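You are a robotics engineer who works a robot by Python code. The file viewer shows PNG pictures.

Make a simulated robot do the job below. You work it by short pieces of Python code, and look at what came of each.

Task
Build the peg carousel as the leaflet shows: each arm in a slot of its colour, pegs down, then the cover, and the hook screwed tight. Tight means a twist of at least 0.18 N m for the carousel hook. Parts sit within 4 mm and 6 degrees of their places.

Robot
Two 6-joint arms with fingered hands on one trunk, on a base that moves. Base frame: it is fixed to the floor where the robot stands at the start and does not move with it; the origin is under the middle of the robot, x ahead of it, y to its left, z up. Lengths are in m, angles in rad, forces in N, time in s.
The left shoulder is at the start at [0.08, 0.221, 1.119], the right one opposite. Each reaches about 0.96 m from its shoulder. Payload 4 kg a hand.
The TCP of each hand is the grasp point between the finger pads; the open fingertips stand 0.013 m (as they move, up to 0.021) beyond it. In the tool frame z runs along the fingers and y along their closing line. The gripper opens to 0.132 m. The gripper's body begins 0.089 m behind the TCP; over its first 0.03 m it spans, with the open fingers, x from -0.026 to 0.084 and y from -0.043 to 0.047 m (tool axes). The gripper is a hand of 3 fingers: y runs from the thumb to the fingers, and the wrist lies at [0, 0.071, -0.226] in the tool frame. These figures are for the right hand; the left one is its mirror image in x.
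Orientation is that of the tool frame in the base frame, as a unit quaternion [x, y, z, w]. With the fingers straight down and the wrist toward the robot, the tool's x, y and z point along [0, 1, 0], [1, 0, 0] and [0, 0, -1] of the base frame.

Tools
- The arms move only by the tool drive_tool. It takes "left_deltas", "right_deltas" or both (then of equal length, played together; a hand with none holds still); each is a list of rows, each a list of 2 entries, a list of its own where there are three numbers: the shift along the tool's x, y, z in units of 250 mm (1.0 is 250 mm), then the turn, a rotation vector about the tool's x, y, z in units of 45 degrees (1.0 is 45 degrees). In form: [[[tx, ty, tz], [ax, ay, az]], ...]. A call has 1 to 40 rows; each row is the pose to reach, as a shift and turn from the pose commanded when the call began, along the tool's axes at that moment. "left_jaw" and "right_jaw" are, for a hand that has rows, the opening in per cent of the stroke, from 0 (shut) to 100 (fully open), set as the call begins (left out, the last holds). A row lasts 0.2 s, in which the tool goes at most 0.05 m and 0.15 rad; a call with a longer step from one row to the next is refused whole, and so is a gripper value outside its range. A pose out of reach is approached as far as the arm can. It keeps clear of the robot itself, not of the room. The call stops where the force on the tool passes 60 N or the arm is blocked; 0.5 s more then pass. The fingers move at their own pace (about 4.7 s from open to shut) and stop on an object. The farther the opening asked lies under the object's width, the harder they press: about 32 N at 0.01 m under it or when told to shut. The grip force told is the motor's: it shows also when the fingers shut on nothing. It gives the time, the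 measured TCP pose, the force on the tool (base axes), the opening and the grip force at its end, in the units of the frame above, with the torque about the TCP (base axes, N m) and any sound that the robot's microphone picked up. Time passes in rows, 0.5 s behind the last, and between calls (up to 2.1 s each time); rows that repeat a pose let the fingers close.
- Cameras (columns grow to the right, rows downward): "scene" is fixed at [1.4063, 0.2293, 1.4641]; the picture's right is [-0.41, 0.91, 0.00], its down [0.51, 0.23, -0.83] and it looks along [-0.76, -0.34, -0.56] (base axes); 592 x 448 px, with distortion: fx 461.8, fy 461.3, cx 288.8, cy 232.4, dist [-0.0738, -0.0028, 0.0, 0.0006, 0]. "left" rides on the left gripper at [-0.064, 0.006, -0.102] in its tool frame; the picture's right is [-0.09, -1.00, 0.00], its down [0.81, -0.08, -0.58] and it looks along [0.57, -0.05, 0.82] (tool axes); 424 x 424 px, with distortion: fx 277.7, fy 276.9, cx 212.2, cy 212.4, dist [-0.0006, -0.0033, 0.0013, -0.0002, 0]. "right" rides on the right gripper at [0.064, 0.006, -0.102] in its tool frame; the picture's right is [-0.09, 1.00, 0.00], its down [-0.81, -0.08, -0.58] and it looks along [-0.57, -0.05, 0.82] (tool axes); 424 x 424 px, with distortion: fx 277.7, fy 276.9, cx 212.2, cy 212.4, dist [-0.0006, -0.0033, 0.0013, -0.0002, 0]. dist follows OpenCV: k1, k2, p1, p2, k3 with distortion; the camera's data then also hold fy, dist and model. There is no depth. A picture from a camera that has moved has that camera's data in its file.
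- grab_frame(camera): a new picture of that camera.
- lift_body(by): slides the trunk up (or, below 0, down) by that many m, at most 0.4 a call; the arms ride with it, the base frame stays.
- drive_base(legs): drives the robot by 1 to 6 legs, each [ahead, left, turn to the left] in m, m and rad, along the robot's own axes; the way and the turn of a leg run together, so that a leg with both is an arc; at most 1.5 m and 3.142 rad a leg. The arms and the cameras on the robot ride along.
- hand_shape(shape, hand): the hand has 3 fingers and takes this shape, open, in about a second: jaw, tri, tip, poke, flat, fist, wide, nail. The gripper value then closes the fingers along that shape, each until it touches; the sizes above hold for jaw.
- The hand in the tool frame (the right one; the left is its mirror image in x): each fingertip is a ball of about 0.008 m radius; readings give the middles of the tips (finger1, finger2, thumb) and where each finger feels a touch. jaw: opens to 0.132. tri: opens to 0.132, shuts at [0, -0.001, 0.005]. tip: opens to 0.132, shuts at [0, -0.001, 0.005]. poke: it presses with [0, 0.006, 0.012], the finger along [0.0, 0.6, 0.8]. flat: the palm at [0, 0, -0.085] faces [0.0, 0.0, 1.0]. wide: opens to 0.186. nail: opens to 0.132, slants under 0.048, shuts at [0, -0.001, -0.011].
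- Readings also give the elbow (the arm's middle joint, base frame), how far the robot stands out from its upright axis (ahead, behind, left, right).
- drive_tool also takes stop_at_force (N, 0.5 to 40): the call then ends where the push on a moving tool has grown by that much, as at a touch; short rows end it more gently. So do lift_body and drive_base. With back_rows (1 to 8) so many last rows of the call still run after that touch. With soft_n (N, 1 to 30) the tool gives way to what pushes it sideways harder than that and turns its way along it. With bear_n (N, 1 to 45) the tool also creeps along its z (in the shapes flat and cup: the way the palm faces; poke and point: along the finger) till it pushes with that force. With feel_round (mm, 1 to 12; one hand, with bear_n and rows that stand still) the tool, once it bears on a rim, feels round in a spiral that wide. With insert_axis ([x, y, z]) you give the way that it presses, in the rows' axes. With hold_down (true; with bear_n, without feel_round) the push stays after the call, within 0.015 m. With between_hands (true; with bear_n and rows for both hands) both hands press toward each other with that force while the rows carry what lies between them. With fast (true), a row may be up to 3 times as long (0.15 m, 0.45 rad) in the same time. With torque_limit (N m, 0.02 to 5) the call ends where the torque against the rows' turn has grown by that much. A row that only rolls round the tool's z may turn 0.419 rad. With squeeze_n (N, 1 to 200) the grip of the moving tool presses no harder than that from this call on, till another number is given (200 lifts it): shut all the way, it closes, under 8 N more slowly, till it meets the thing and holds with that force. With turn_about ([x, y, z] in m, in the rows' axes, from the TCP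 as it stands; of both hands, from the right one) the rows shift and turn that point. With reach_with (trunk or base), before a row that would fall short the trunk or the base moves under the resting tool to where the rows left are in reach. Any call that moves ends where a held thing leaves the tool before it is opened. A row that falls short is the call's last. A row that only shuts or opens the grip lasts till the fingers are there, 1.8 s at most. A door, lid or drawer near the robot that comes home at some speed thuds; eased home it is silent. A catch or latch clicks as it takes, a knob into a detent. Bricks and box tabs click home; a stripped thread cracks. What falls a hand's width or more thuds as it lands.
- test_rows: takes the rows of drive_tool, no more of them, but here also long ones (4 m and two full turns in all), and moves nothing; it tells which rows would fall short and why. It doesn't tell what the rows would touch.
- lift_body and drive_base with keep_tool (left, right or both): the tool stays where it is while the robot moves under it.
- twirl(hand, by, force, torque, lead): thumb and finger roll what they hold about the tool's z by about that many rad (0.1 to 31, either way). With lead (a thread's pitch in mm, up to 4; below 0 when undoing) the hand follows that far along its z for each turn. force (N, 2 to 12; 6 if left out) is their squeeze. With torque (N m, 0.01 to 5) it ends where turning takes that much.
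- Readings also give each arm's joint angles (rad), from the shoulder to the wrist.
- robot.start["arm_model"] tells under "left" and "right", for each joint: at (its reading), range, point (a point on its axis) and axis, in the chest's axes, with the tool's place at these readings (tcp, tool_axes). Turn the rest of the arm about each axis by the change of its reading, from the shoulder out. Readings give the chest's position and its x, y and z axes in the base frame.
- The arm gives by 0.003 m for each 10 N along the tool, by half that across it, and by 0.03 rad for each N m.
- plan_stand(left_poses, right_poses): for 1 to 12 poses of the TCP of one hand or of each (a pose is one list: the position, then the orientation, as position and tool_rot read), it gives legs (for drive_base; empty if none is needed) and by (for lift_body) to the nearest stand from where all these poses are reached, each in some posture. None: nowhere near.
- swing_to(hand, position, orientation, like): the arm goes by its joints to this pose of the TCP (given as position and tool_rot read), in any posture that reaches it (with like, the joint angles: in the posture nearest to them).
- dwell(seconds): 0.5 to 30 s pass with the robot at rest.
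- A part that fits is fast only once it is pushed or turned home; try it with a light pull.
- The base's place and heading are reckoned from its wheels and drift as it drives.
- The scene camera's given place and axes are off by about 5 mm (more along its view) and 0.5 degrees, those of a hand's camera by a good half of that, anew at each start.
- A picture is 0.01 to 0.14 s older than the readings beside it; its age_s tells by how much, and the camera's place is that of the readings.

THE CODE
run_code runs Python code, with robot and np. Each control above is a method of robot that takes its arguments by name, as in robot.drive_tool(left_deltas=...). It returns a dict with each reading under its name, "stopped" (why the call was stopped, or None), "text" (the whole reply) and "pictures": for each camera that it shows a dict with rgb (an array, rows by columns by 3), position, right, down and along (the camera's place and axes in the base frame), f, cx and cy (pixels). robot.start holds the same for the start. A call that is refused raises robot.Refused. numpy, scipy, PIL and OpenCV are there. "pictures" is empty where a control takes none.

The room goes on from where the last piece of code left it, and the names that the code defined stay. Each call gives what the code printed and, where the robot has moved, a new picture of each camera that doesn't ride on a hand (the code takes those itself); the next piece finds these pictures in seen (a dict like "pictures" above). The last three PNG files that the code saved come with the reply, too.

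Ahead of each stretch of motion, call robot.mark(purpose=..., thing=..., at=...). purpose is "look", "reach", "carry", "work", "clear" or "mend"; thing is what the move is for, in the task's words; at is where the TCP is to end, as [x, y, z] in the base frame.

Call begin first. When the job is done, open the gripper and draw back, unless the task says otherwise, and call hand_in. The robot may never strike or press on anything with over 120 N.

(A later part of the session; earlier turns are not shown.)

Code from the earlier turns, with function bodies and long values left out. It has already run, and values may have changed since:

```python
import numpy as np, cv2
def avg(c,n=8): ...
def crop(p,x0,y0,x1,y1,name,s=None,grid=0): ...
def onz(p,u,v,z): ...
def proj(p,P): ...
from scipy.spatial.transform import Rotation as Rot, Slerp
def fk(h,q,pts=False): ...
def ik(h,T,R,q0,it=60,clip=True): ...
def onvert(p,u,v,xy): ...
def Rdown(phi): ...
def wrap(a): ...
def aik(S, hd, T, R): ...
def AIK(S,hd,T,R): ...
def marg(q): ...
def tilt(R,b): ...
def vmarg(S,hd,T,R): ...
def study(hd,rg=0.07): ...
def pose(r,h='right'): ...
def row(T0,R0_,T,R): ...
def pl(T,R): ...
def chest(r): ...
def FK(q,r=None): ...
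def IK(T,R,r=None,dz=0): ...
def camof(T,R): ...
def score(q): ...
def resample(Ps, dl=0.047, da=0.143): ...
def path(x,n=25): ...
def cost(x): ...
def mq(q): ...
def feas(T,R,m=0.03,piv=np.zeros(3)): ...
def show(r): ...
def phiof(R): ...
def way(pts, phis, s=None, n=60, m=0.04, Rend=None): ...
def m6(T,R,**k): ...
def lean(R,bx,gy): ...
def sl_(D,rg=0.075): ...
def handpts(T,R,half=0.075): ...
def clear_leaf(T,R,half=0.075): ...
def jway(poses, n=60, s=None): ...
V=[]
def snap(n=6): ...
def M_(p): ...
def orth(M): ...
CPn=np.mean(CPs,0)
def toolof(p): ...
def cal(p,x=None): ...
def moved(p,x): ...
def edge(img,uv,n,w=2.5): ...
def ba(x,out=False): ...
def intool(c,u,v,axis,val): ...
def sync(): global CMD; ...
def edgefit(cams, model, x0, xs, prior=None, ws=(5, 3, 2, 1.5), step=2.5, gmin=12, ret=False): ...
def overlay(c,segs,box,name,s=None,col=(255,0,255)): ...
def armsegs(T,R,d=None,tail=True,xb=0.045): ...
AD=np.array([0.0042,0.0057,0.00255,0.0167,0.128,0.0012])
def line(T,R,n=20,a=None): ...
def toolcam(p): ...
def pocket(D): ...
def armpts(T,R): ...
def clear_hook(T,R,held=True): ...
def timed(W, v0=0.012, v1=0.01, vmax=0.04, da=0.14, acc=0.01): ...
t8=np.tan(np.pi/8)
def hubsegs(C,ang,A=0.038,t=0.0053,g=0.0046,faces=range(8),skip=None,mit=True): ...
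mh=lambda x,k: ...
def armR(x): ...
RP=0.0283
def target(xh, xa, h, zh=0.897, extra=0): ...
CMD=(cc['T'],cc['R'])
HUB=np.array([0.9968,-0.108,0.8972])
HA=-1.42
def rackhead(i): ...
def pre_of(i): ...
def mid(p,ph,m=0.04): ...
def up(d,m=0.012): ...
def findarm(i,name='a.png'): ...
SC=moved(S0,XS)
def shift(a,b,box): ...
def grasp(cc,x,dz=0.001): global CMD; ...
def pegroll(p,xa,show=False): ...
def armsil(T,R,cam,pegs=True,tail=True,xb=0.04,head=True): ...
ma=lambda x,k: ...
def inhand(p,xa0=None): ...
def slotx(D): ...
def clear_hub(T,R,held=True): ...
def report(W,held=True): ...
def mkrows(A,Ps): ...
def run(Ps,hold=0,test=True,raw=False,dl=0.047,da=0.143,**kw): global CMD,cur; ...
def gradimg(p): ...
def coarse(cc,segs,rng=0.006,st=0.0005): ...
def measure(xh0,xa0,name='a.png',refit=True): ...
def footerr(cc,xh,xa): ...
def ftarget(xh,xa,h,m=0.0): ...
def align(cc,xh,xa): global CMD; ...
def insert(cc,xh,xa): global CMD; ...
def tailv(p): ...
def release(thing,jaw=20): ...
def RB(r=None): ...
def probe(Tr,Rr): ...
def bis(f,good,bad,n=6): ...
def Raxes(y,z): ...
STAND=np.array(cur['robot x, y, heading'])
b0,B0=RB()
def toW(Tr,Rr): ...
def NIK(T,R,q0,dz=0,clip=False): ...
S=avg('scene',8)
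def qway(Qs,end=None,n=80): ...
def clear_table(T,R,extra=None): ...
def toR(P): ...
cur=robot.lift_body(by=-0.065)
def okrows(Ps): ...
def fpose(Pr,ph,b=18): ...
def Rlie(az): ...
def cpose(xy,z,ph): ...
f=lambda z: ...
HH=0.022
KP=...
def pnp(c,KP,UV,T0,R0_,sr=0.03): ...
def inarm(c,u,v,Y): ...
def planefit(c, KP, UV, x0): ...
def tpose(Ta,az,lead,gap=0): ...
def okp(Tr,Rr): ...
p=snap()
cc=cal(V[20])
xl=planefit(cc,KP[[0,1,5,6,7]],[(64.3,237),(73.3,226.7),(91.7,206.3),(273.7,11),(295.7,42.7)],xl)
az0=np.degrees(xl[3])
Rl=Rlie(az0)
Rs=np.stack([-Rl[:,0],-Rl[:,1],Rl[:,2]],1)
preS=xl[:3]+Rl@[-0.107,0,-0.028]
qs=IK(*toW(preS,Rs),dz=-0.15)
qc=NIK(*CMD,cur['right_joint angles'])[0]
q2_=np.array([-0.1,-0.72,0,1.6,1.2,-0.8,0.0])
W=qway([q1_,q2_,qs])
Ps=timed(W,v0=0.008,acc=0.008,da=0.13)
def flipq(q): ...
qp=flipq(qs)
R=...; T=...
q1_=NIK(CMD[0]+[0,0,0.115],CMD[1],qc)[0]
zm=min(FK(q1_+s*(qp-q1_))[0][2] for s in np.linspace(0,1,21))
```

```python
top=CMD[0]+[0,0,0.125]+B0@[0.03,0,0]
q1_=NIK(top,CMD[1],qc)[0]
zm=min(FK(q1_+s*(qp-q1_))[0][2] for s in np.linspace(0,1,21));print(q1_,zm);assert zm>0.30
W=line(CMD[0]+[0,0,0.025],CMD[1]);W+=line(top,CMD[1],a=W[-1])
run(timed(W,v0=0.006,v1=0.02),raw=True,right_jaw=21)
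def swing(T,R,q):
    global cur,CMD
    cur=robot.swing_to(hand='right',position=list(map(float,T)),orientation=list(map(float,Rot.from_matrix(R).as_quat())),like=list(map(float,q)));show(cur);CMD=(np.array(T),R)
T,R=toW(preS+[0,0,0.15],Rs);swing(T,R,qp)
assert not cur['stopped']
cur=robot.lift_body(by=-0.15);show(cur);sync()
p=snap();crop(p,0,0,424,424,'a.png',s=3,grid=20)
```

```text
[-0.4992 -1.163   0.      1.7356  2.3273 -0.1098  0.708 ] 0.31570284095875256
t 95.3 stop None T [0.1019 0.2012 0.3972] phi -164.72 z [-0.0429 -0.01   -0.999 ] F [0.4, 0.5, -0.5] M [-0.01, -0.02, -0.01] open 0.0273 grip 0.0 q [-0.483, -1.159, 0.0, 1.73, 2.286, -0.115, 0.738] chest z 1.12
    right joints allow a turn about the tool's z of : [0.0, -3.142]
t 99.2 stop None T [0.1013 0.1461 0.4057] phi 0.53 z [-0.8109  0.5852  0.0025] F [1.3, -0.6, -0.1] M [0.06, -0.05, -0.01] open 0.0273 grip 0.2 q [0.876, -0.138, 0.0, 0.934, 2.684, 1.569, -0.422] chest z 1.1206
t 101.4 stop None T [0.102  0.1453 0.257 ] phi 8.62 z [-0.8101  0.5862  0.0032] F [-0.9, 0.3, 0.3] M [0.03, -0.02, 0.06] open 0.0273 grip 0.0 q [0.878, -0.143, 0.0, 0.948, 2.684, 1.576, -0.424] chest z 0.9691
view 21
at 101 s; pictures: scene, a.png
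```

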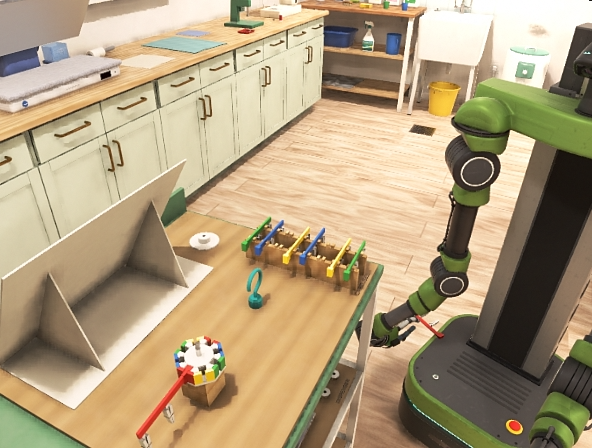

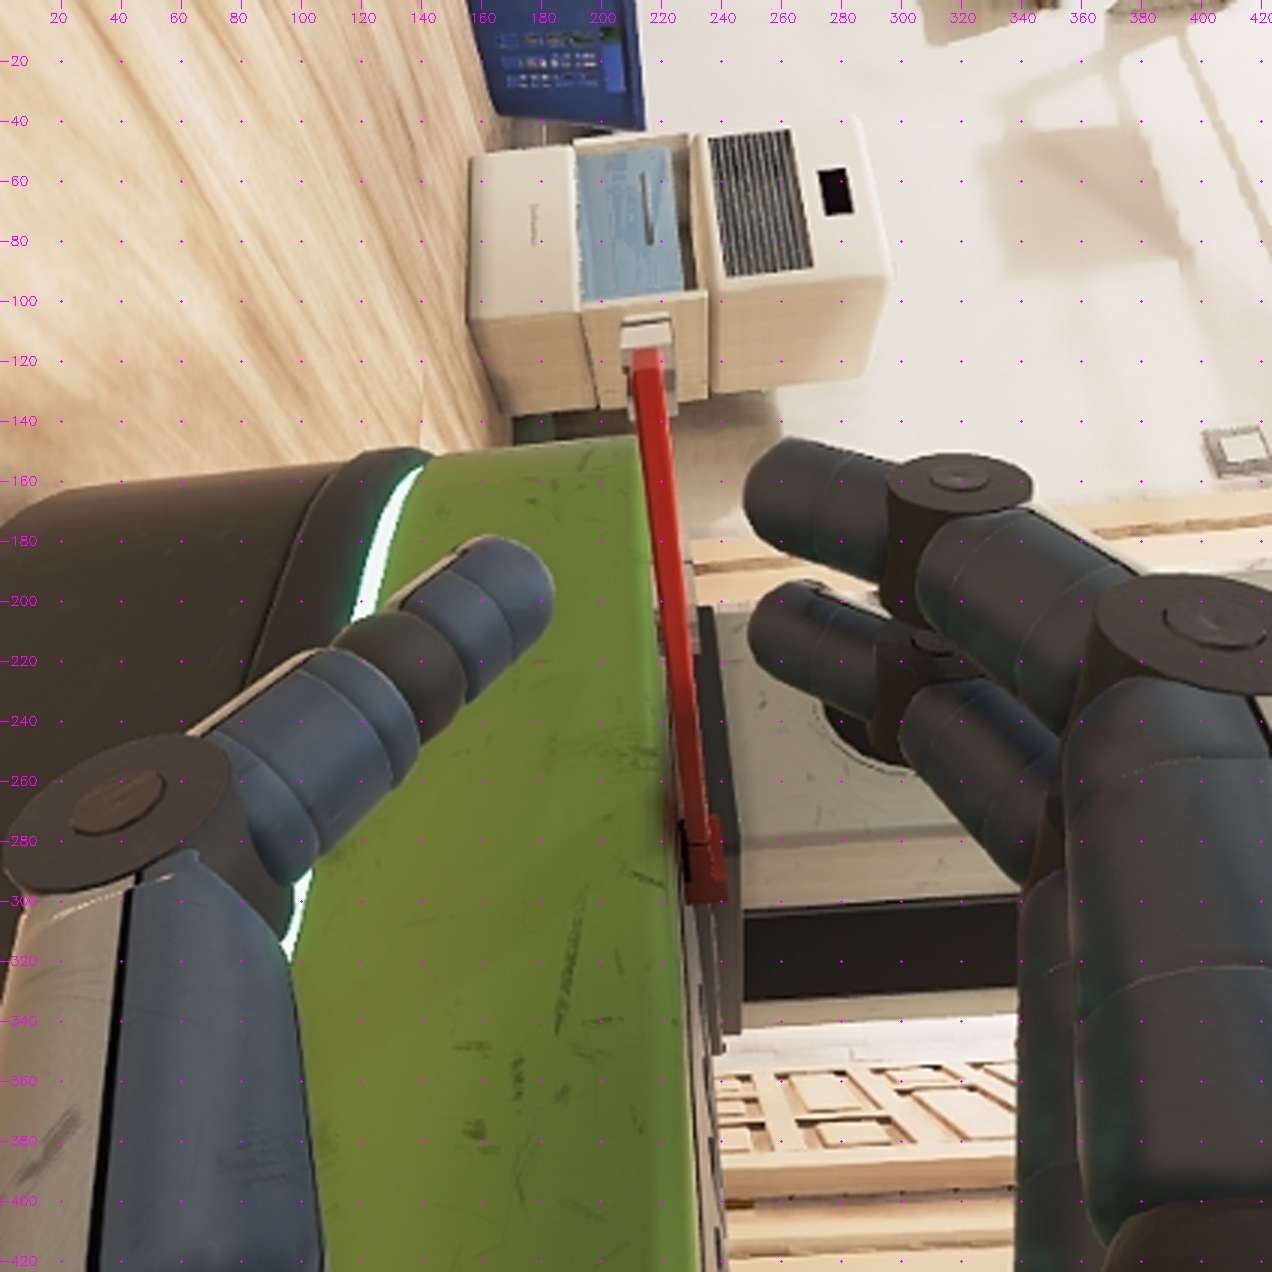

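```python
cc=cal(V[21]);Tw,Rw=toW(xl[:3],Rl)
def armfar(T,R,cam,rng=((-0.02,-0.055),(-0.075,-0.11))):
    hl,hw,nw,nl,L,bz=AD;c=R.T@(cam-T);S=[[(hl,-hw,0),(hl,hw,0)],[(-L,-nw,.0005),(-L,nw,.0005)],[(-L,-nw,.0138),(-L,nw,.0138)]]
    for s in (-1,1):
        zb=0.0135 if s*c[1]>nw else 0.0008
        S+=[[(a,s*(nw-.0001),zb),(b,s*(nw-.0001),zb)] for a,b in rng]
        S+=[[(-hl,s*hw,HH),(-hl,s*nw,HH)]]
        S+=[[(hl,s*hw,0),(hl,s*hw,HH)],[(hl,s*hw,HH),(-hl,s*hw,HH)]] if s*c[1]>hw else [[(hl,s*hw,0),(-hl,s*hw,0)],[(-hl,s*hw,0),(-hl,s*hw,HH)]]
    return list(np.array(S)@R.T+T)
mf=lambda x,k:armfar(Tw+Rw@x[:3],Rw@Rot.from_rotvec(x[3:]).as_matrix(),cc['position'])
x=edgefit([cc],mf,np.zeros(6),[.002,.004,.002,.02,.01,.03],ws=(5,3,2,1.5));print(x)
Tw2=Tw+Rw@x[:3];Rw2=Rw@Rot.from_rotvec(x[3:]).as_matrix()
print('in tool: head',cc['R'].T@(Tw2-cc['T']),'tail',cc['R'].T@(Tw2+Rw2@[-.128,0,0]-cc['T']),toR(Tw2))
overlay(cc,{(255,0,255):mf(np.zeros(6),0),(0,255,255):mf(x,0)},(170,90,290,320),'a.png',s=5)
```

```text
fit n 84 rms px 0.38
[ 0.0023 -0.0009  0.0068  0.0042 -0.0063 -0.0188]
in tool: head [-0.1094  0.0033  0.0332] tail [0.0185 0.0004 0.0325] [-0.0121 -0.2051  0.2603]
at 101 s; pictures: a.png
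```

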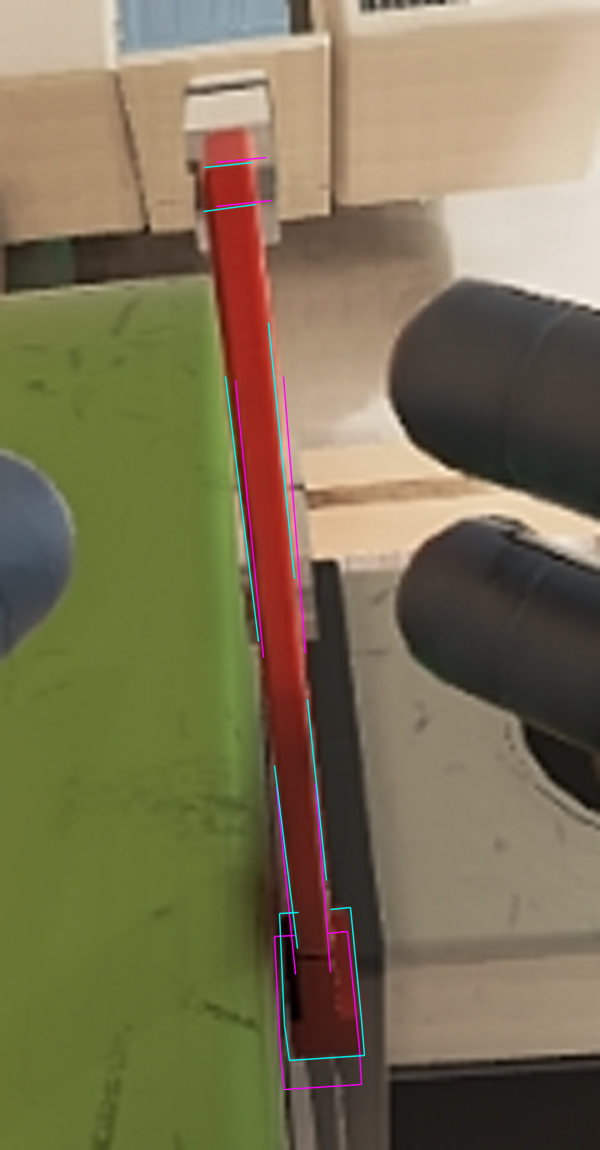

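```python
K2=np.array([(-0.128,0,0.0005),(-0.128,0,0.0138),(0.0042,0.0057,0),(0.0042,-0.0057,0),(-0.0042,0.0057,HH),(-0.0042,-0.0057,HH),(-0.0167,0,0)])
Tw2,Rw2=pnp(cc,K2,np.array([(215.5,123),(215.5,115.3),(228.3,301.5),(242,300.7),(226,272.3),(240,271.3),(232.5,281.3)]),Tw,Rw,sr=np.array([.02,.05,.05]))
print('in tool: head',cc['R'].T@(Tw2-cc['T']),'tail',cc['R'].T@(Tw2+Rw2@[-.128,0,0]-cc['T']),toR(Tw2),'moved',Rw.T@(Tw2-Tw),Rot.from_matrix(Rw.T@Rw2).as_rotvec())
print(toR(cc['T']),toR(CMD[0]),preS)
mf=lambda x,k:armfar(Tw2+Rw2@x[:3],Rw2@Rot.from_rotvec(x[3:]).as_matrix(),cc['position'])
overlay(cc,{(255,0,255):mf(np.zeros(6),0)},(170,90,290,320),'a.png',s=5)
```

```text
res px [-0.  -0.3  0.   0.4 -0.8  0.1  0.8 -0.1 -0.4 -0.2 -0.  -0.3  0.5  0.3]
in tool: head [-0.1062  0.0035  0.0307] tail [0.0217 0.0009 0.0352] [-0.0106 -0.2089  0.2605] moved [-0.001  -0.0011  0.0044] [ 0.01    0.0332 -0.0171]
[-0.0089 -0.3195  0.2573] [-0.008  -0.3193  0.2572] [-0.0074 -0.3197  0.2565]
at 101 s; pictures: a.png
```

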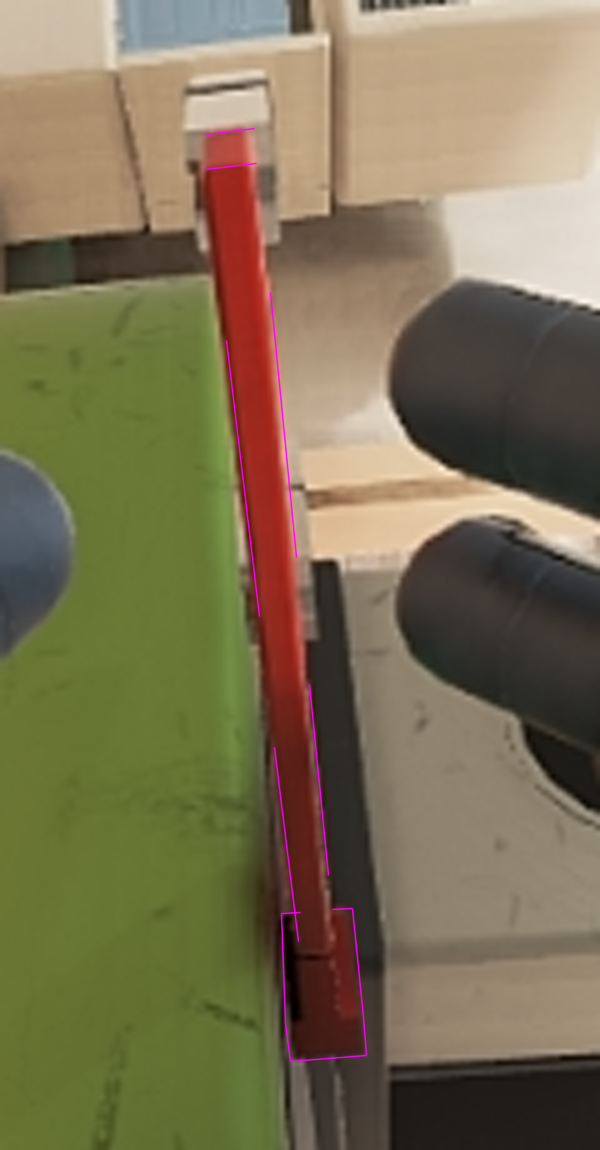

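```python
CMD=(cc['T'],cc['R'])
Tg=cc['T']+cc['R']@[0.0,0.002,0.0345];Rg2=cc['R']@Rot.from_rotvec([0,-0.012,-0.02]).as_matrix()
print(np.linalg.norm(toR(Tg)[:2]))
run(timed(line(Tg,Rg2),v0=0.008,v1=0.005,acc=0.004),raw=True,right_jaw=14)
p=snap();cc=cal(p);print('predicted in tool',cc['R'].T@(Tw2-cc['T']),cc['R'].T@(Tw2+Rw2@[-.128,0,0]-cc['T']))
overlay(cc,{(255,0,255):armfar(Tw2,Rw2,cc['position'])},(150,100,310,350),'a.png',s=5)
```

```text
0.31323022896822983
t 103.2 stop None T [0.074  0.1658 0.2577] phi -117.3 z [-0.8023  0.5969  0.0031] F [0.4, 0.2, 0.2] M [0.01, -0.02, 0.04] open 0.0176 grip 0.1 q [1.007, -0.204, 0.0, 1.004, 2.616, 1.539, -0.513] chest z 0.9694
    right joints allow a turn about the tool's z of : [0.524, -0.175]
view 22
predicted in tool [-0.1064  0.0007 -0.0023] [0.0215 0.0009 0.0004]
at 103 s; pictures: scene, a.png
```

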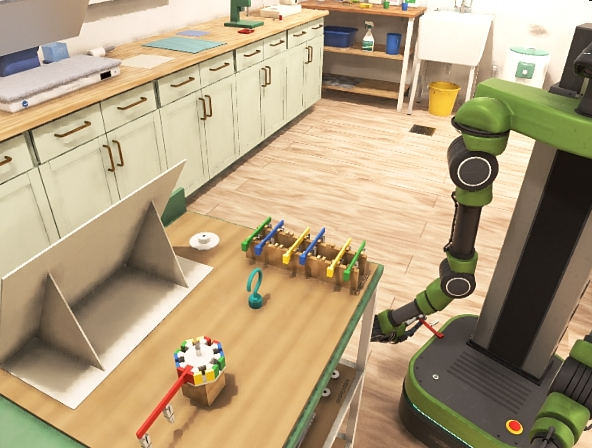

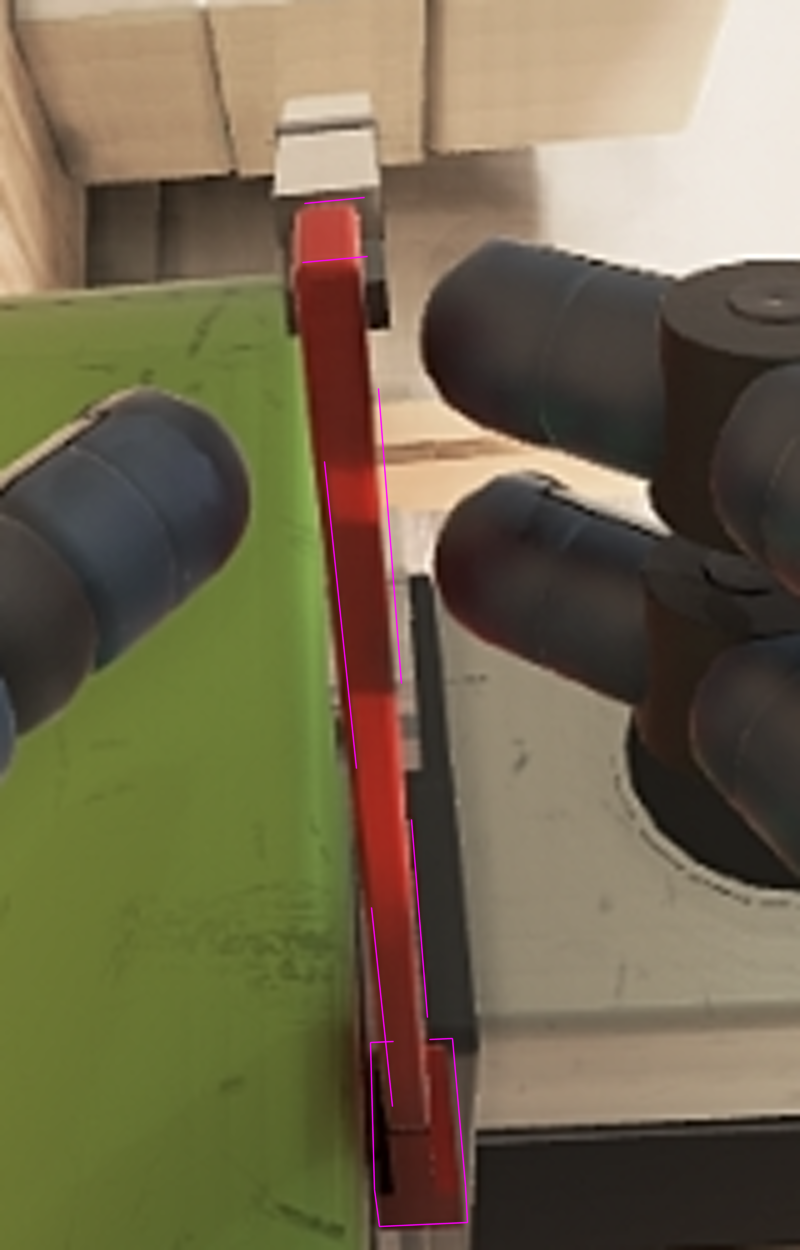

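```python
run([(CMD[0]+CMD[1]@[0,0,0.0025],CMD[1])],raw=True,right_jaw=9)
run([CMD],raw=True,right_jaw=0,squeeze_n=25,test=False);print(cur['right_fingertips'])
assert all(cur.get('right_touch') or [None])
cur=robot.lift_body(by=0.3);show(cur);sync()
p=snap();crop(p,130,90,330,370,'a.png',s=4,grid=10)
```

```text
t 103.8 stop None T [0.0723 0.1671 0.2582] phi -119.64 z [-0.8023  0.5969  0.0019] F [0.2, 0.4, 0.0] M [-0.01, -0.01, 0.02] open 0.0138 grip 0.0 q [1.016, -0.208, 0.0, 1.005, 2.611, 1.534, -0.517] chest z 0.9694
    right joints allow a turn about the tool's z of : [0.349, -0.175]
t 105.5 stop None T [0.0721 0.1673 0.2583] phi -111.28 z [-0.8034  0.5954  0.005 ] F [0.8, 0.0, 1.1] M [0.05, 0.02, 0.04] open 0.0038 grip 24.9 q [1.016, -0.208, 0.0, 1.004, 2.609, 1.536, -0.518] chest z 0.9694
    left_mean force : [-0.05, 0.07, 0.17]
    right_mean force : [-0.19, 0.02, 0.09]
    right_touch : [[0.013, 0.0042, 0.005], [-0.0126, 0.0042, 0.0054], [0.0, -0.0027, 0.0022]]
    right joints allow a turn about the tool's z of : [0.175, -0.349]
[[0.0128, 0.0092, 0.0046], [-0.0118, 0.0086, 0.0054], [-0.0007, -0.0083, 0.0028]]
t 109.7 stop None T [0.0725 0.167  0.5564] phi -118.28 z [-0.8034  0.5954  0.0025] F [-0.3, 0.0, 0.3] M [-0.02, -0.04, 0.02] open 0.0038 grip 25.1 q [1.018, -0.206, 0.0, 1.0, 2.609, 1.531, -0.517] chest z 1.2691
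    right_touch : [[0.0125, 0.0037, 0.0048], [-0.0121, 0.0029, 0.0041], [0.0001, -0.0015, 0.0042]]
view 23
at 110 s; pictures: scene, a.png
```

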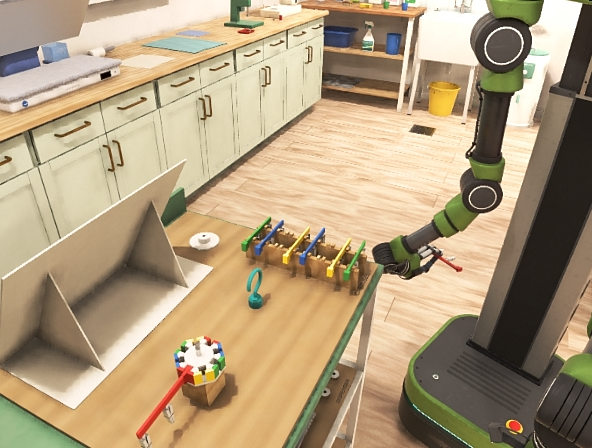

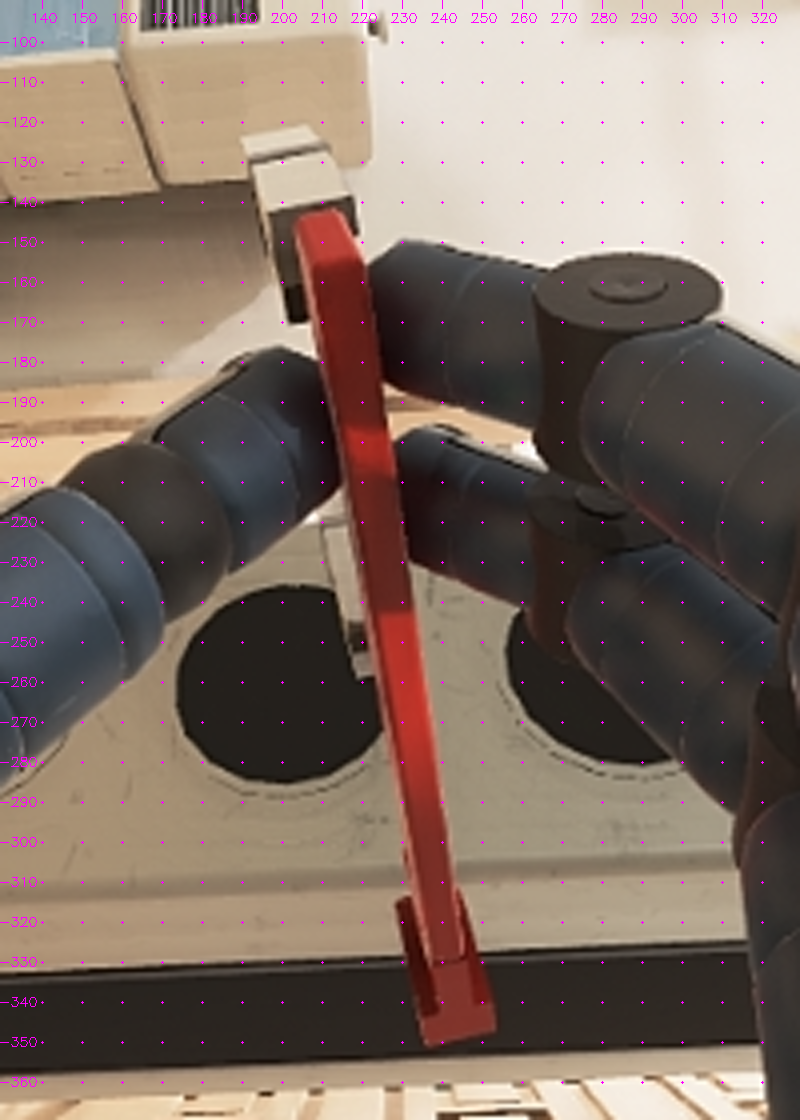

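```python
RF=np.diag([-1.,-1,1])
ct=toolcam(V[23])
K3=np.array([(-0.128,0,0.0005),(-0.128,0,0.0138),(0.0042,0.0057,0),(0.0042,-0.0057,0),(-0.0042,0.0057,HH),(-0.0042,-0.0057,HH),(-0.0167,0,0),(-0.1255,0,0.041),(-0.0576,0.0047,0.019)])
Tf,Rf=pnp(ct,K3,np.array([(214,155.5),(209.5,142.3),(235.5,351.5),(253.5,347),(228,315),(244.7,311.3),(242,330.5),(201,128.3),(218.7,259)]),np.array([-0.106,0,-0.004]),RF,sr=np.array([.3,.1,.1]))
print(Tf,np.degrees(Rot.from_matrix(Rf@RF).as_rotvec()))
cur=robot.lift_body(by=0.315);show(cur);sync()
def ftar(xh,Tf,Rf,h):
    e=np.array([np.cos(xh[2]),np.sin(xh[2]),0]);foot=np.array([xh[0],xh[1],xh[3]+h])+RP*e
    R=Rdown(np.degrees(xh[2])-270)@Rf.T;return foot-R@(Tf+Rf@[0,0,HH]),R
ST2=STAND+[0.003,0.015,0]
T,R=ftar(slotx(0),Tf,Rf,0.075);B2=Rot.from_rotvec([0,0,ST2[2]]).as_matrix()
T2,R2=toW(B2.T@(T-[ST2[0],ST2[1],0]),B2.T@R);qe=NIK(T2,R2,flipq(IK(T2,R2)))[0];print(T2,qe)
W=qway([qe]);ap=np.array([Tf,Tf+Rf@[0,0,HH],Tf+Rf@[-.064,0,.062],Tf+Rf@[-.12,0,.062]])
print(min(clear_table(*w,ap) for w in W))
for T,R in W[::10]:print(T,toR(T+R@Tf),R[:,2])
Ps=timed(W,da=0.12);print(len(Ps),okrows(Ps))
```

```text
res px [ 0.  -0.8 -0.7  0.2  0.6  0.2  0.2  0.5 -0.4 -1.  -0.8 -1.1 -0.1  0.1  0.7  0.4  0.3  1.5]
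[-0.1048  0.0071 -0.0071] [ 8.9844 -0.7008 -3.0636]
t 114.2 stop None T [0.0734 0.166  0.8736] phi -118.28 z [-0.8034  0.5954  0.0025] F [-0.8, 0.0, 0.0] M [-0.01, 0.0, -0.01] open 0.0032 grip 25.1 q [1.019, -0.206, 0.0, 1.004, 2.608, 1.532, -0.52] chest z 1.5851
    right_touch : [[0.0131, 0.004, 0.0057], [-0.012, 0.0033, 0.004], [0.0001, -0.0021, 0.004]]
[ 0.3625 -0.1225  0.9878] [ 0.7343 -0.1336  0.      1.8517  2.834   1.2695  0.5849]
0.09286717992040987
[0.0747 0.1618 0.8725] [-0.0022 -0.2147  0.8796] [-0.7989  0.6013 -0.0104]
[0.0979 0.1248 0.8697] [ 0.0392 -0.2441  0.8608] [-0.7566  0.6366 -0.1496]
[0.1253 0.0867 0.8698] [ 0.0868 -0.2765  0.8484] [-0.7017  0.6445 -0.3036]
[0.1571 0.0479 0.8739] [ 0.1401 -0.3106  0.8446] [-0.6308  0.6224 -0.4634]
[0.193  0.0091 0.8831] [ 0.1979 -0.3447  0.8512] [-0.5411  0.57   -0.6184]
[ 0.2328 -0.0289  0.8986] [ 0.2586 -0.377   0.8697] [-0.4308  0.4898 -0.7579]
[ 0.2757 -0.0649  0.9216] [ 0.3201 -0.4058  0.9008] [-0.2999  0.387  -0.8719]
[ 0.3209 -0.0974  0.9526] [ 0.38   -0.4293  0.9445] [-0.1501  0.2689 -0.9514]
18 every row is in reach
right fingertips at the last pose, as now bent (base frame): [[0.35, -0.111, 0.987], [0.374, -0.114, 0.985], [0.361, -0.129, 0.985]]
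at 114 s; pictures: scene
```

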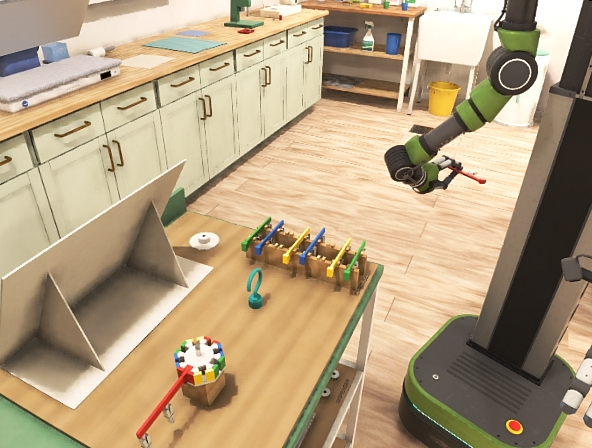

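```python
qq=[NIK(T2-[0,0,d],R2,qe)[0] for d in (0.065,0.1)];print(qq)
assert max(q[4] for q in qq)<2.83
robot.mark(purpose='mend',thing='fallen red arm',at=[0.863,-0.108,0.89])
run(Ps,raw=True,test=False)
assert not cur['stopped']
def drive_to(st):
    global cur
    b0,B0=RB();th=st[2]-cur['robot x, y, heading'][2];d=(B0.T@(np.array([st[0],st[1],0])-b0))[:2]
    if abs(th)>1e-4:d=np.linalg.solve(np.array([[np.sin(th),-(1-np.cos(th))],[1-np.cos(th),np.sin(th)]])/th,d)
    cur=robot.drive_base(legs=[[float(d[0]),float(d[1]),float(th)]]);show(cur);print(cur['robot x, y, heading']);sync()
drive_to(ST2+[0.005,0,0])
p=snap();crop(p,0,0,424,424,'a.png',s=3,grid=20)
S=avg('scene',8);crop(S,160,250,300,390,'b.png',grid=10)
```

```text
[array([ 0.7345, -0.1237,  0.    ,  1.6529,  2.8096,  1.0899,  0.6488]), array([ 0.7346, -0.1046,  0.    ,  1.53  ,  2.7892,  0.9921,  0.689 ])]
t 118.9 stop None T [ 0.3616 -0.1205  0.9899] phi 84.74 z [-0.0026  0.1637 -0.9865] F [0.2, -1.1, -0.7] M [0.02, 0.02, 0.0] open 0.0035 grip 24.9 q [0.742, -0.14, 0.0, 1.869, 2.845, 1.281, 0.572] chest z 1.5852
    right_touch : [[0.0132, 0.004, 0.0062], [-0.0115, 0.0028, 0.0044], [0.0009, -0.0032, 0.0046]]
    right joints allow a turn about the tool's z of : [1.222, 0.0]
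t 122.8 stop None T [ 0.8562 -0.1071  0.988 ] phi 85.44 z [-0.0039  0.1558 -0.9878] F [-0.2, 0.1, -0.1] M [0.04, 0.03, -0.03] open 0.0033 grip 25.3 q [0.742, -0.143, 0.0, 1.873, 2.843, 1.272, 0.574] chest z 1.5842
    right_touch : [[0.0131, 0.0039, 0.0062], [-0.0124, 0.0018, 0.0022], [0.0, -0.0029, 0.0038]]
[0.7101, 0.4581, -0.349]
view 24
at 123 s; pictures: scene, a.png, b.png
```

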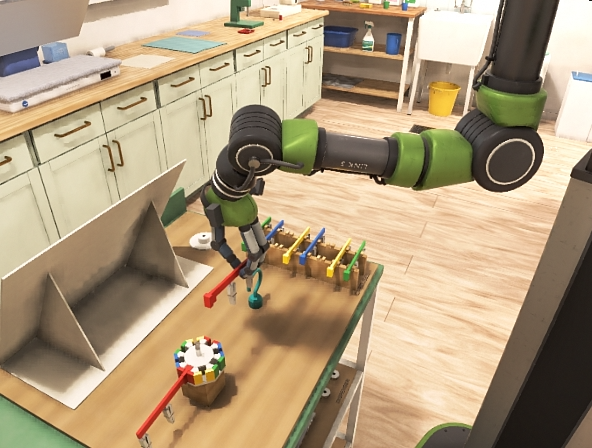

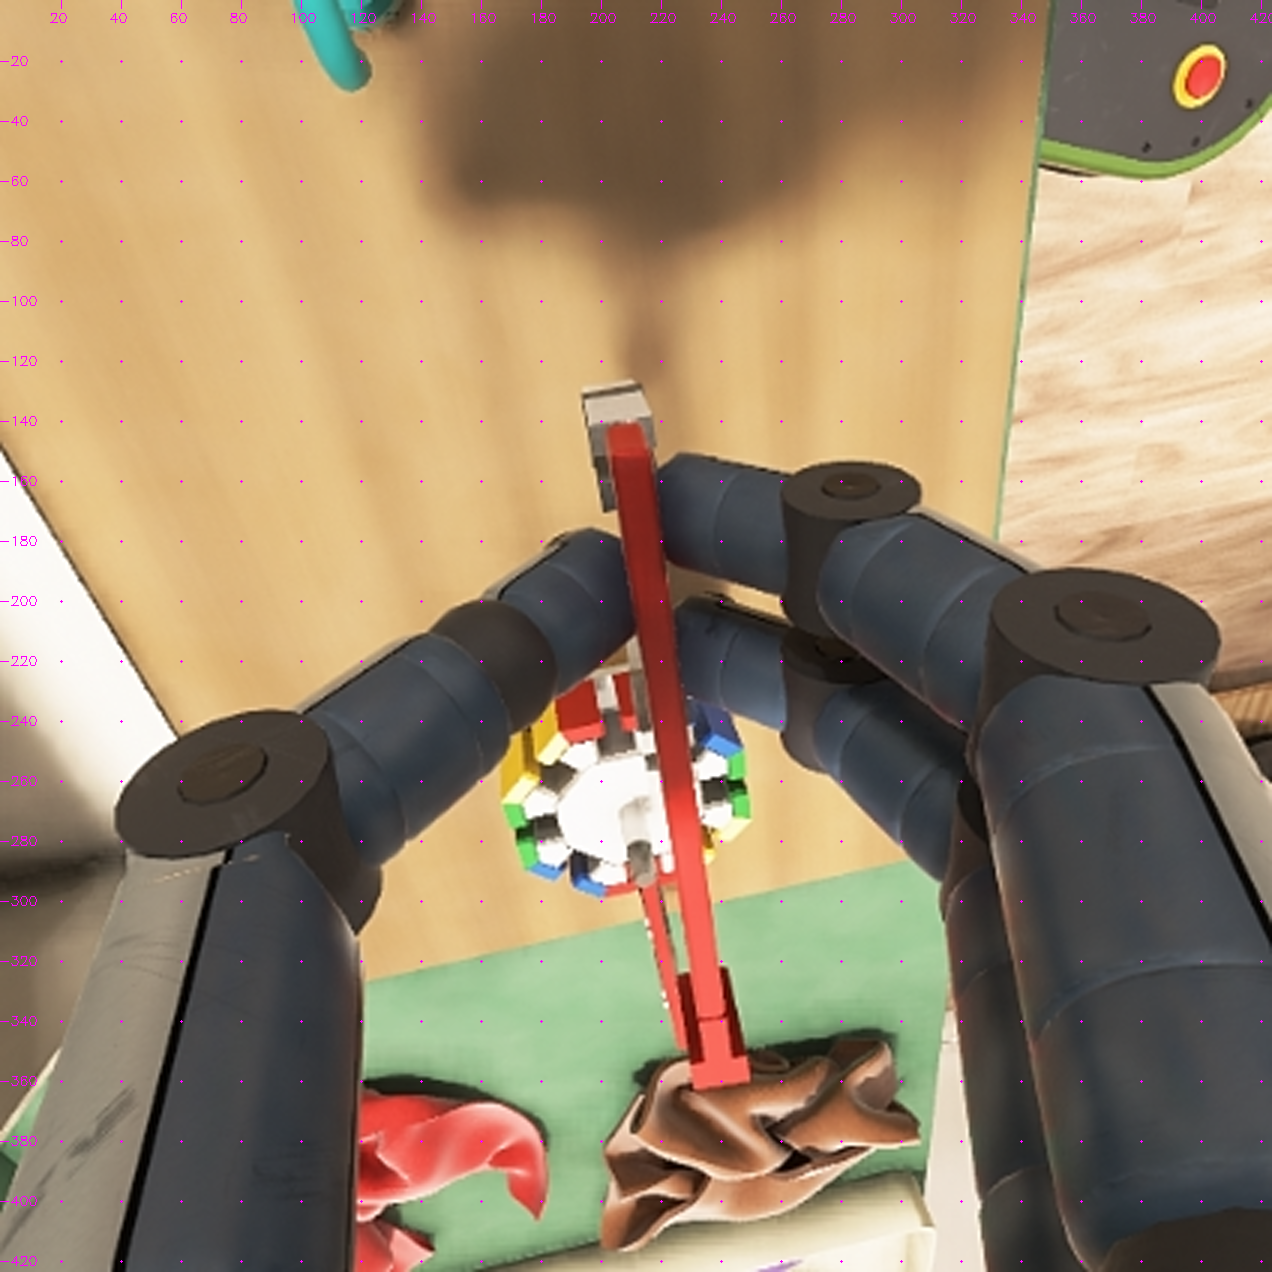

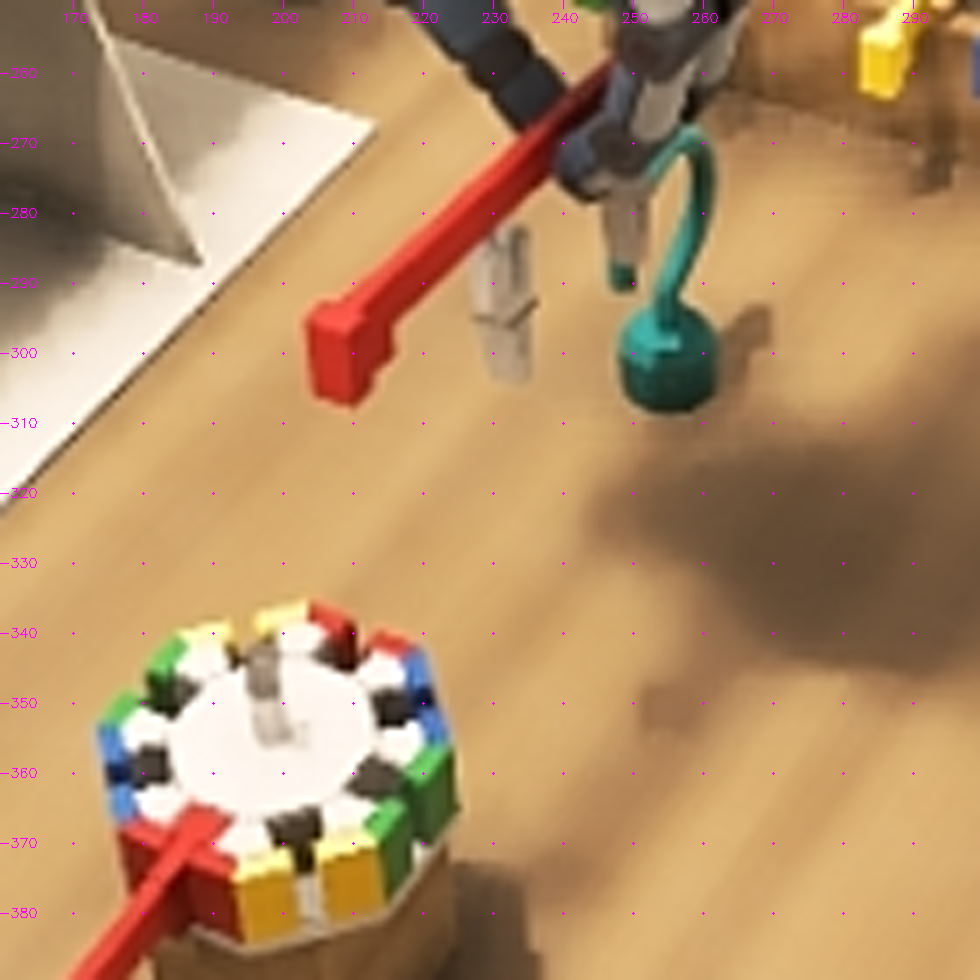

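```python
def hubfull(C,ang,cam,faces=range(8),A=0.039,t=0.0052,g=0.004):
    S=[]
    for k in faces:
        a=ang+k*np.pi/4;e=np.array([np.cos(a),np.sin(a),0]);f=np.array([-np.sin(a),np.cos(a),0]);a2=a+np.pi/4;e2=np.array([np.cos(a2),np.sin(a2),0])
        for s in (-1,1): S.append([C+A*e+s*g*f,C+A*e+s*A*t8*f])
        S.append([C+A*(e+t8*f),C+(A-t)*(e+t8*f)])
        if (cam-C)@e>A or (cam-C)@e2>A:S.append([C+A*(e+t8*f),C+A*(e+t8*f)-[0,0,0.021]])
    return S
a0=np.radians(180+HA)
ms=lambda x,k:hubfull(np.array([x[0],x[1],HUB[2]]),x[2],SC['position'])
c0=onz(SC,198.6,354.6,HUB[2])
def big(c):
    # pad so that the edge fit's bounds suit the scene picture
    return dict(c,rgb=c['rgb'][24:448,0:424],cy=c['cy']-24)
SCb=big(dict(SC,rgb=S['rgb']))
xs_=edgefit([big(SC)],ms,[c0[0],c0[1],a0],[.01,.01,.05],ws=(2,1.5,1.5),step=1.2);print(xs_,np.degrees(xs_[2]));HUBS=np.array([xs_[0],xs_[1],HUB[2]])
cc=cal(V[24]);c1_=onz(cc,208.5,268.5,HUB[2]);print(c1_)
mh2=lambda x,k:hubfull(x[[0,1,3]],x[2],cc['position'],faces=(0,1,2,3,5,6,7))
x0=np.array([c1_[0],c1_[1],a0,HUB[2]]);x0[:2]+=coarse(cc,mh2(x0,0))
xh=edgefit([cc],mh2,x0,[.01,.01,.02,.002],ws=(3,2,1.5));print(xh,np.degrees(xh[2]))
ct=toolcam(V[24])
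Tf,Rf=pnp(ct,K3[:8],np.array([(210,153),(207.5,140.7),(230.5,362.3),(249,360.3),(225.3,324),(242,322),(237,338.5),(203.7,130)]),Tf,RF,sr=np.array([.3,.3,.1]))
print(Tf,np.degrees(Rot.from_matrix(Rf@RF).as_rotvec()))
overlay(cc,{(255,0,255):mh2(xh,0),(0,255,255):armfar(cc['T']+cc['R']@Tf,cc['R']@Rf,cc['position'])},(150,120,290,370),'a.png',s=5)
def armbox(T,R,cam):
    # outline of head and bar for a view from ahead and above
    hl,hw,nw,nl,L,bz=AD;c=R.T@(cam-T);s=np.sign(c[1])
    S=[[(hl,-hw,HH),(hl,hw,HH)],[(hl,-s*hw,0),(hl,-s*hw,HH)],[(hl,-s*hw,0),(-hl,-s*hw,0)],[(hl,s*hw,HH),(-hl,s*hw,HH)],[(-0.01,-s*nw,0.0004),(-0.045,-s*nw,0.0006)],[(-0.045,-s*nw,0.0006),(-0.08,-s*nw,0.0006)],[(-0.025,s*nw,0.0135),(-0.056,s*nw,0.0135)]]
    return list(np.array(S)@R.T+T)
offS=HUBS-xh[[0,1,3]]
overlay(SCb,{(255,0,255):ms(xs_,0),(0,255,255):armbox(cc['T']+cc['R']@Tf+offS,cc['R']@Rf,SC['position'])},(160,226,270,366),'b.png',s=9)
```

```text
fit n 108 rms px 0.26
[ 0.9961 -0.1068  3.1186] 178.6830018819953
[ 0.9886 -0.1227  0.8972]
fit n 75 rms px 0.32
[ 0.9905 -0.1217  3.1158  0.8976] 178.51934747579742
res px [-0.1 -1.  -0.2  0.8  0.2  0.6  0.3 -0.4 -0.6 -0.9 -0.2 -1.6 -0.   1.8  0.5  0.6]
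[-0.1035  0.0035 -0.0147] [ 5.403  -4.0578 -1.9652]
at 123 s; pictures: a.png, b.png
```

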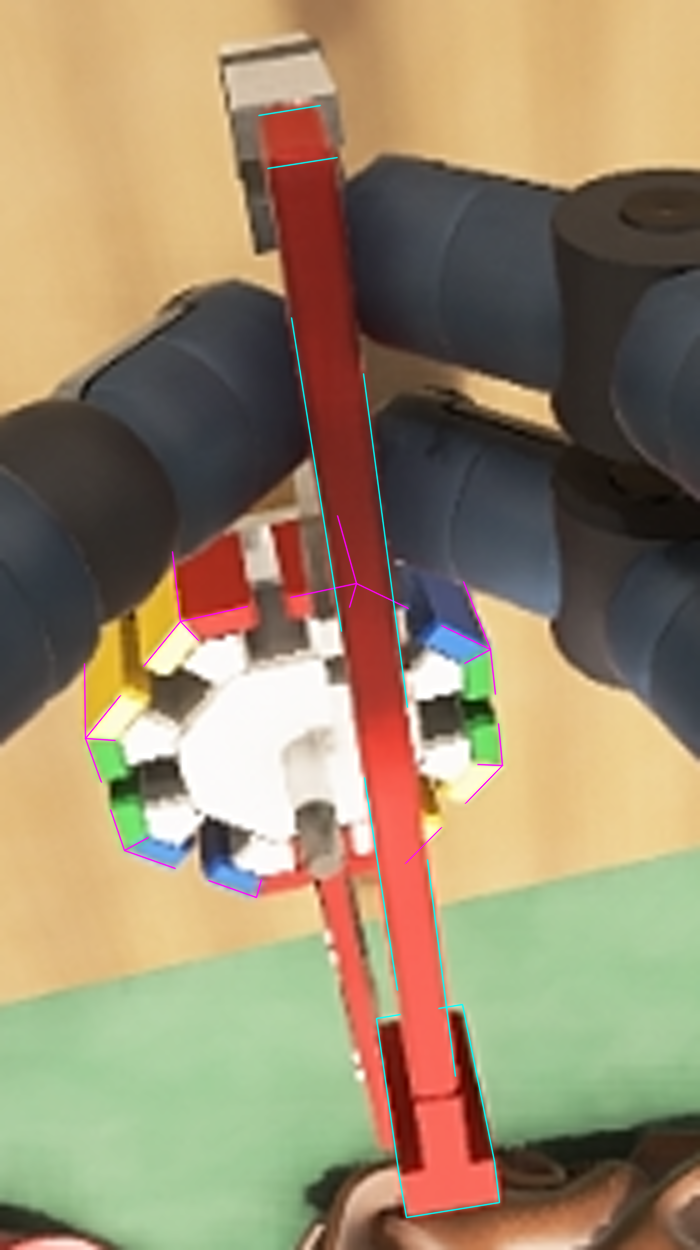

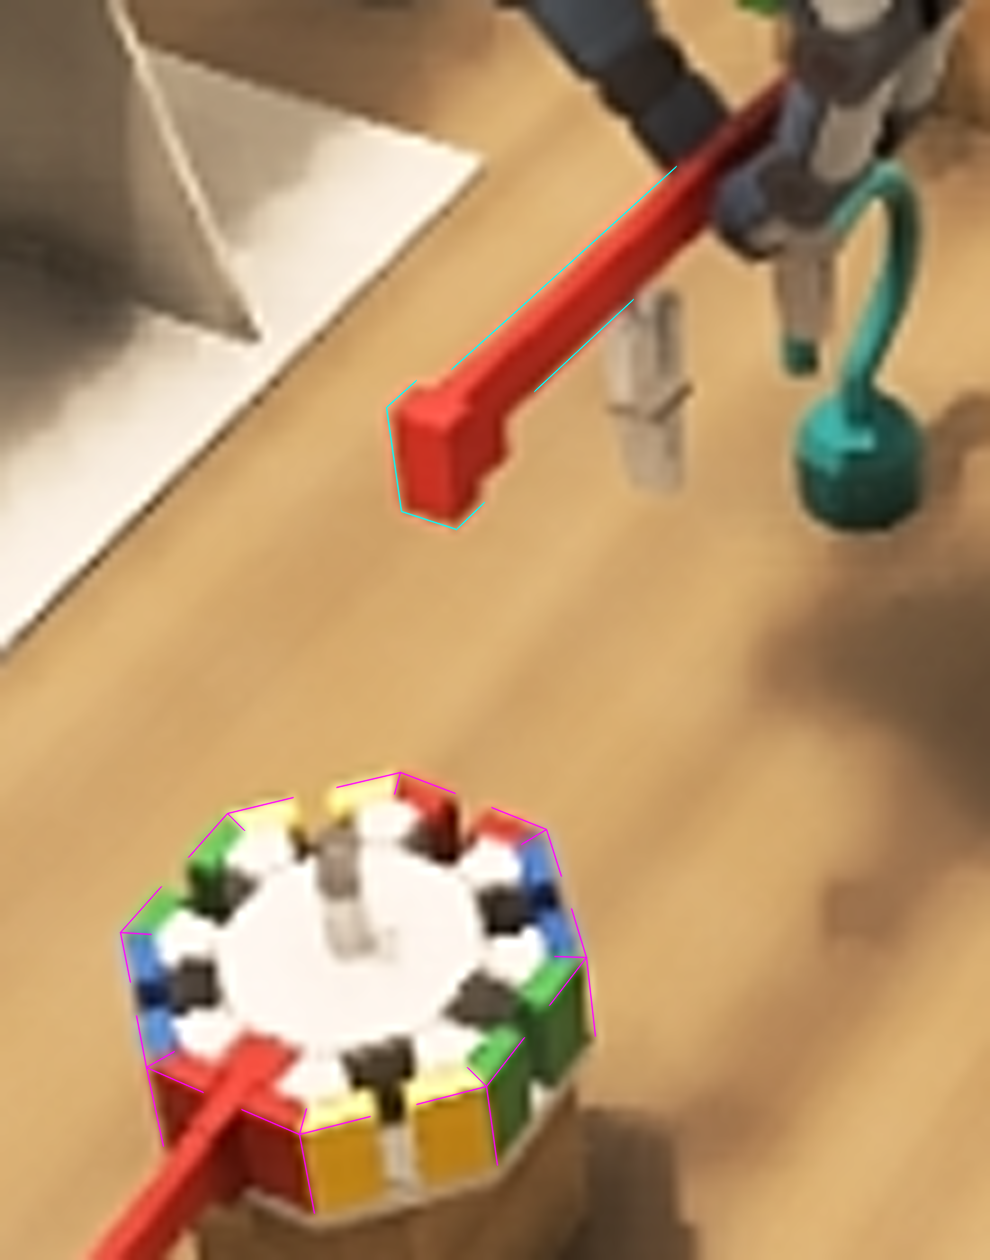

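```python
def fit2(p,S,xh0,Tf,Rf,faces=(0,1,2,3,5,6,7)):
    cc=cal(p);mh2=lambda x,k:hubfull(x[[0,1,3]],x[2],cc['position'],faces=faces)
    x0=np.array(xh0);x0[:2]+=coarse(cc,mh2(x0,0));x0[3]=HUB[2]
    xh=edgefit([cc],mh2,x0,[.01,.01,.01,.001],ws=(3,2,1.5),step=1.5)
    sc=big(dict(SC,rgb=S['rgb'],position=SC['position']-(HUBS-xh[[0,1,3]])));cams=[cc,sc]
    def ps(x): return cc['T']+cc['R']@(Tf+x[:3]),cc['R']@Rot.from_rotvec(x[3:]).as_matrix()@Rf
    m2=lambda x,k:(armfar if k==0 else armbox)(*ps(x),cams[k]['position'])
    x=edgefit(cams,m2,np.zeros(6),[.003,.005,.005,.05,.05,.05],ws=(3,2,1.5,1.2),step=1.2)
    Tf2,Rf2=Tf+x[:3],Rot.from_rotvec(x[3:]).as_matrix()@Rf;T,R=ps(x);e=np.array([np.cos(xh[2]),np.sin(xh[2]),0]);Rk=Rdown(np.degrees(xh[2])-270)
    print('hub',xh[[0,1,3]],np.degrees(xh[2]).round(2),'arm',Tf2,np.degrees(Rot.from_matrix(Rf2@RF).as_rotvec()).round(2),'foot err',(1000*Rk.T@(T+R@[0,0,HH]-xh[[0,1,3]]-RP*e)).round(2),'ang',np.degrees(Rot.from_matrix(Rk.T@R).as_rotvec()).round(2))
    u,v=proj(cc,T)[0].astype(int);overlay(cc,{(255,0,255):mh2(xh,0),(0,255,255):m2(x,0)},(u-60,v-85,u+60,v+25),'a.png',s=9)
    overlay(sc,{(255,0,255):hubfull(xh[[0,1,3]],a0,sc['position']),(0,255,255):m2(x,1)},(165,280,255,365),'b.png',s=12)
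    return cc,xh,Tf2,Rf2
cc,xh,Tf,Rf=fit2(V[24],S,xh,Tf,Rf)
CMD=(cc['T'],cc['R'])
W=line(*ftar(xh,Tf,Rf,0.03));W+=line(*ftar(xh,Tf,Rf,0.005),a=W[-1])
run(timed(W,v0=0.012,v1=0.006,acc=0.006),raw=True,squeeze_n=16)
p=snap();S=avg('scene',8);cc,xh,Tf,Rf=fit2(p,S,xh,Tf,Rf)
```

```text
fit n 131 rms px 0.3
fit n 195 rms px 0.31
hub [ 0.9904 -0.1217  0.8977] 178.55 arm [-0.1034  0.0038 -0.0147] [ 6.18 -4.48 -2.02] foot err [ -2.26  -8.72 -83.97] ang [2.54 3.97 1.39]
t 124.3 stop None T [ 0.8599 -0.1179  0.9167] phi 86.41 z [-0.0767  0.1101 -0.991 ] F [-0.3, -1.3, -0.4] M [0.01, 0.0, 0.01] open 0.0029 grip 16.2 q [0.693, -0.108, 0.0, 1.62, 2.717, 1.072, 0.677] chest z 1.5842
    right_touch : [[0.0126, 0.0033, 0.0066], [-0.0122, 0.0021, 0.0032], [-0.0006, -0.0027, 0.0049]]
    right joints allow a turn about the tool's z of : [1.571, -0.175]
view 25
fit n 206 rms px 0.21
fit n 199 rms px 0.31
hub [ 0.9893 -0.1215  0.8967] 178.37 arm [-0.1024  0.0026 -0.0172] [ 5.88 -5.05 -1.57] foot err [-0.15  1.59 -6.34] ang [0.2  0.48 0.21]
at 124 s; pictures: scene, a.png, b.png
```

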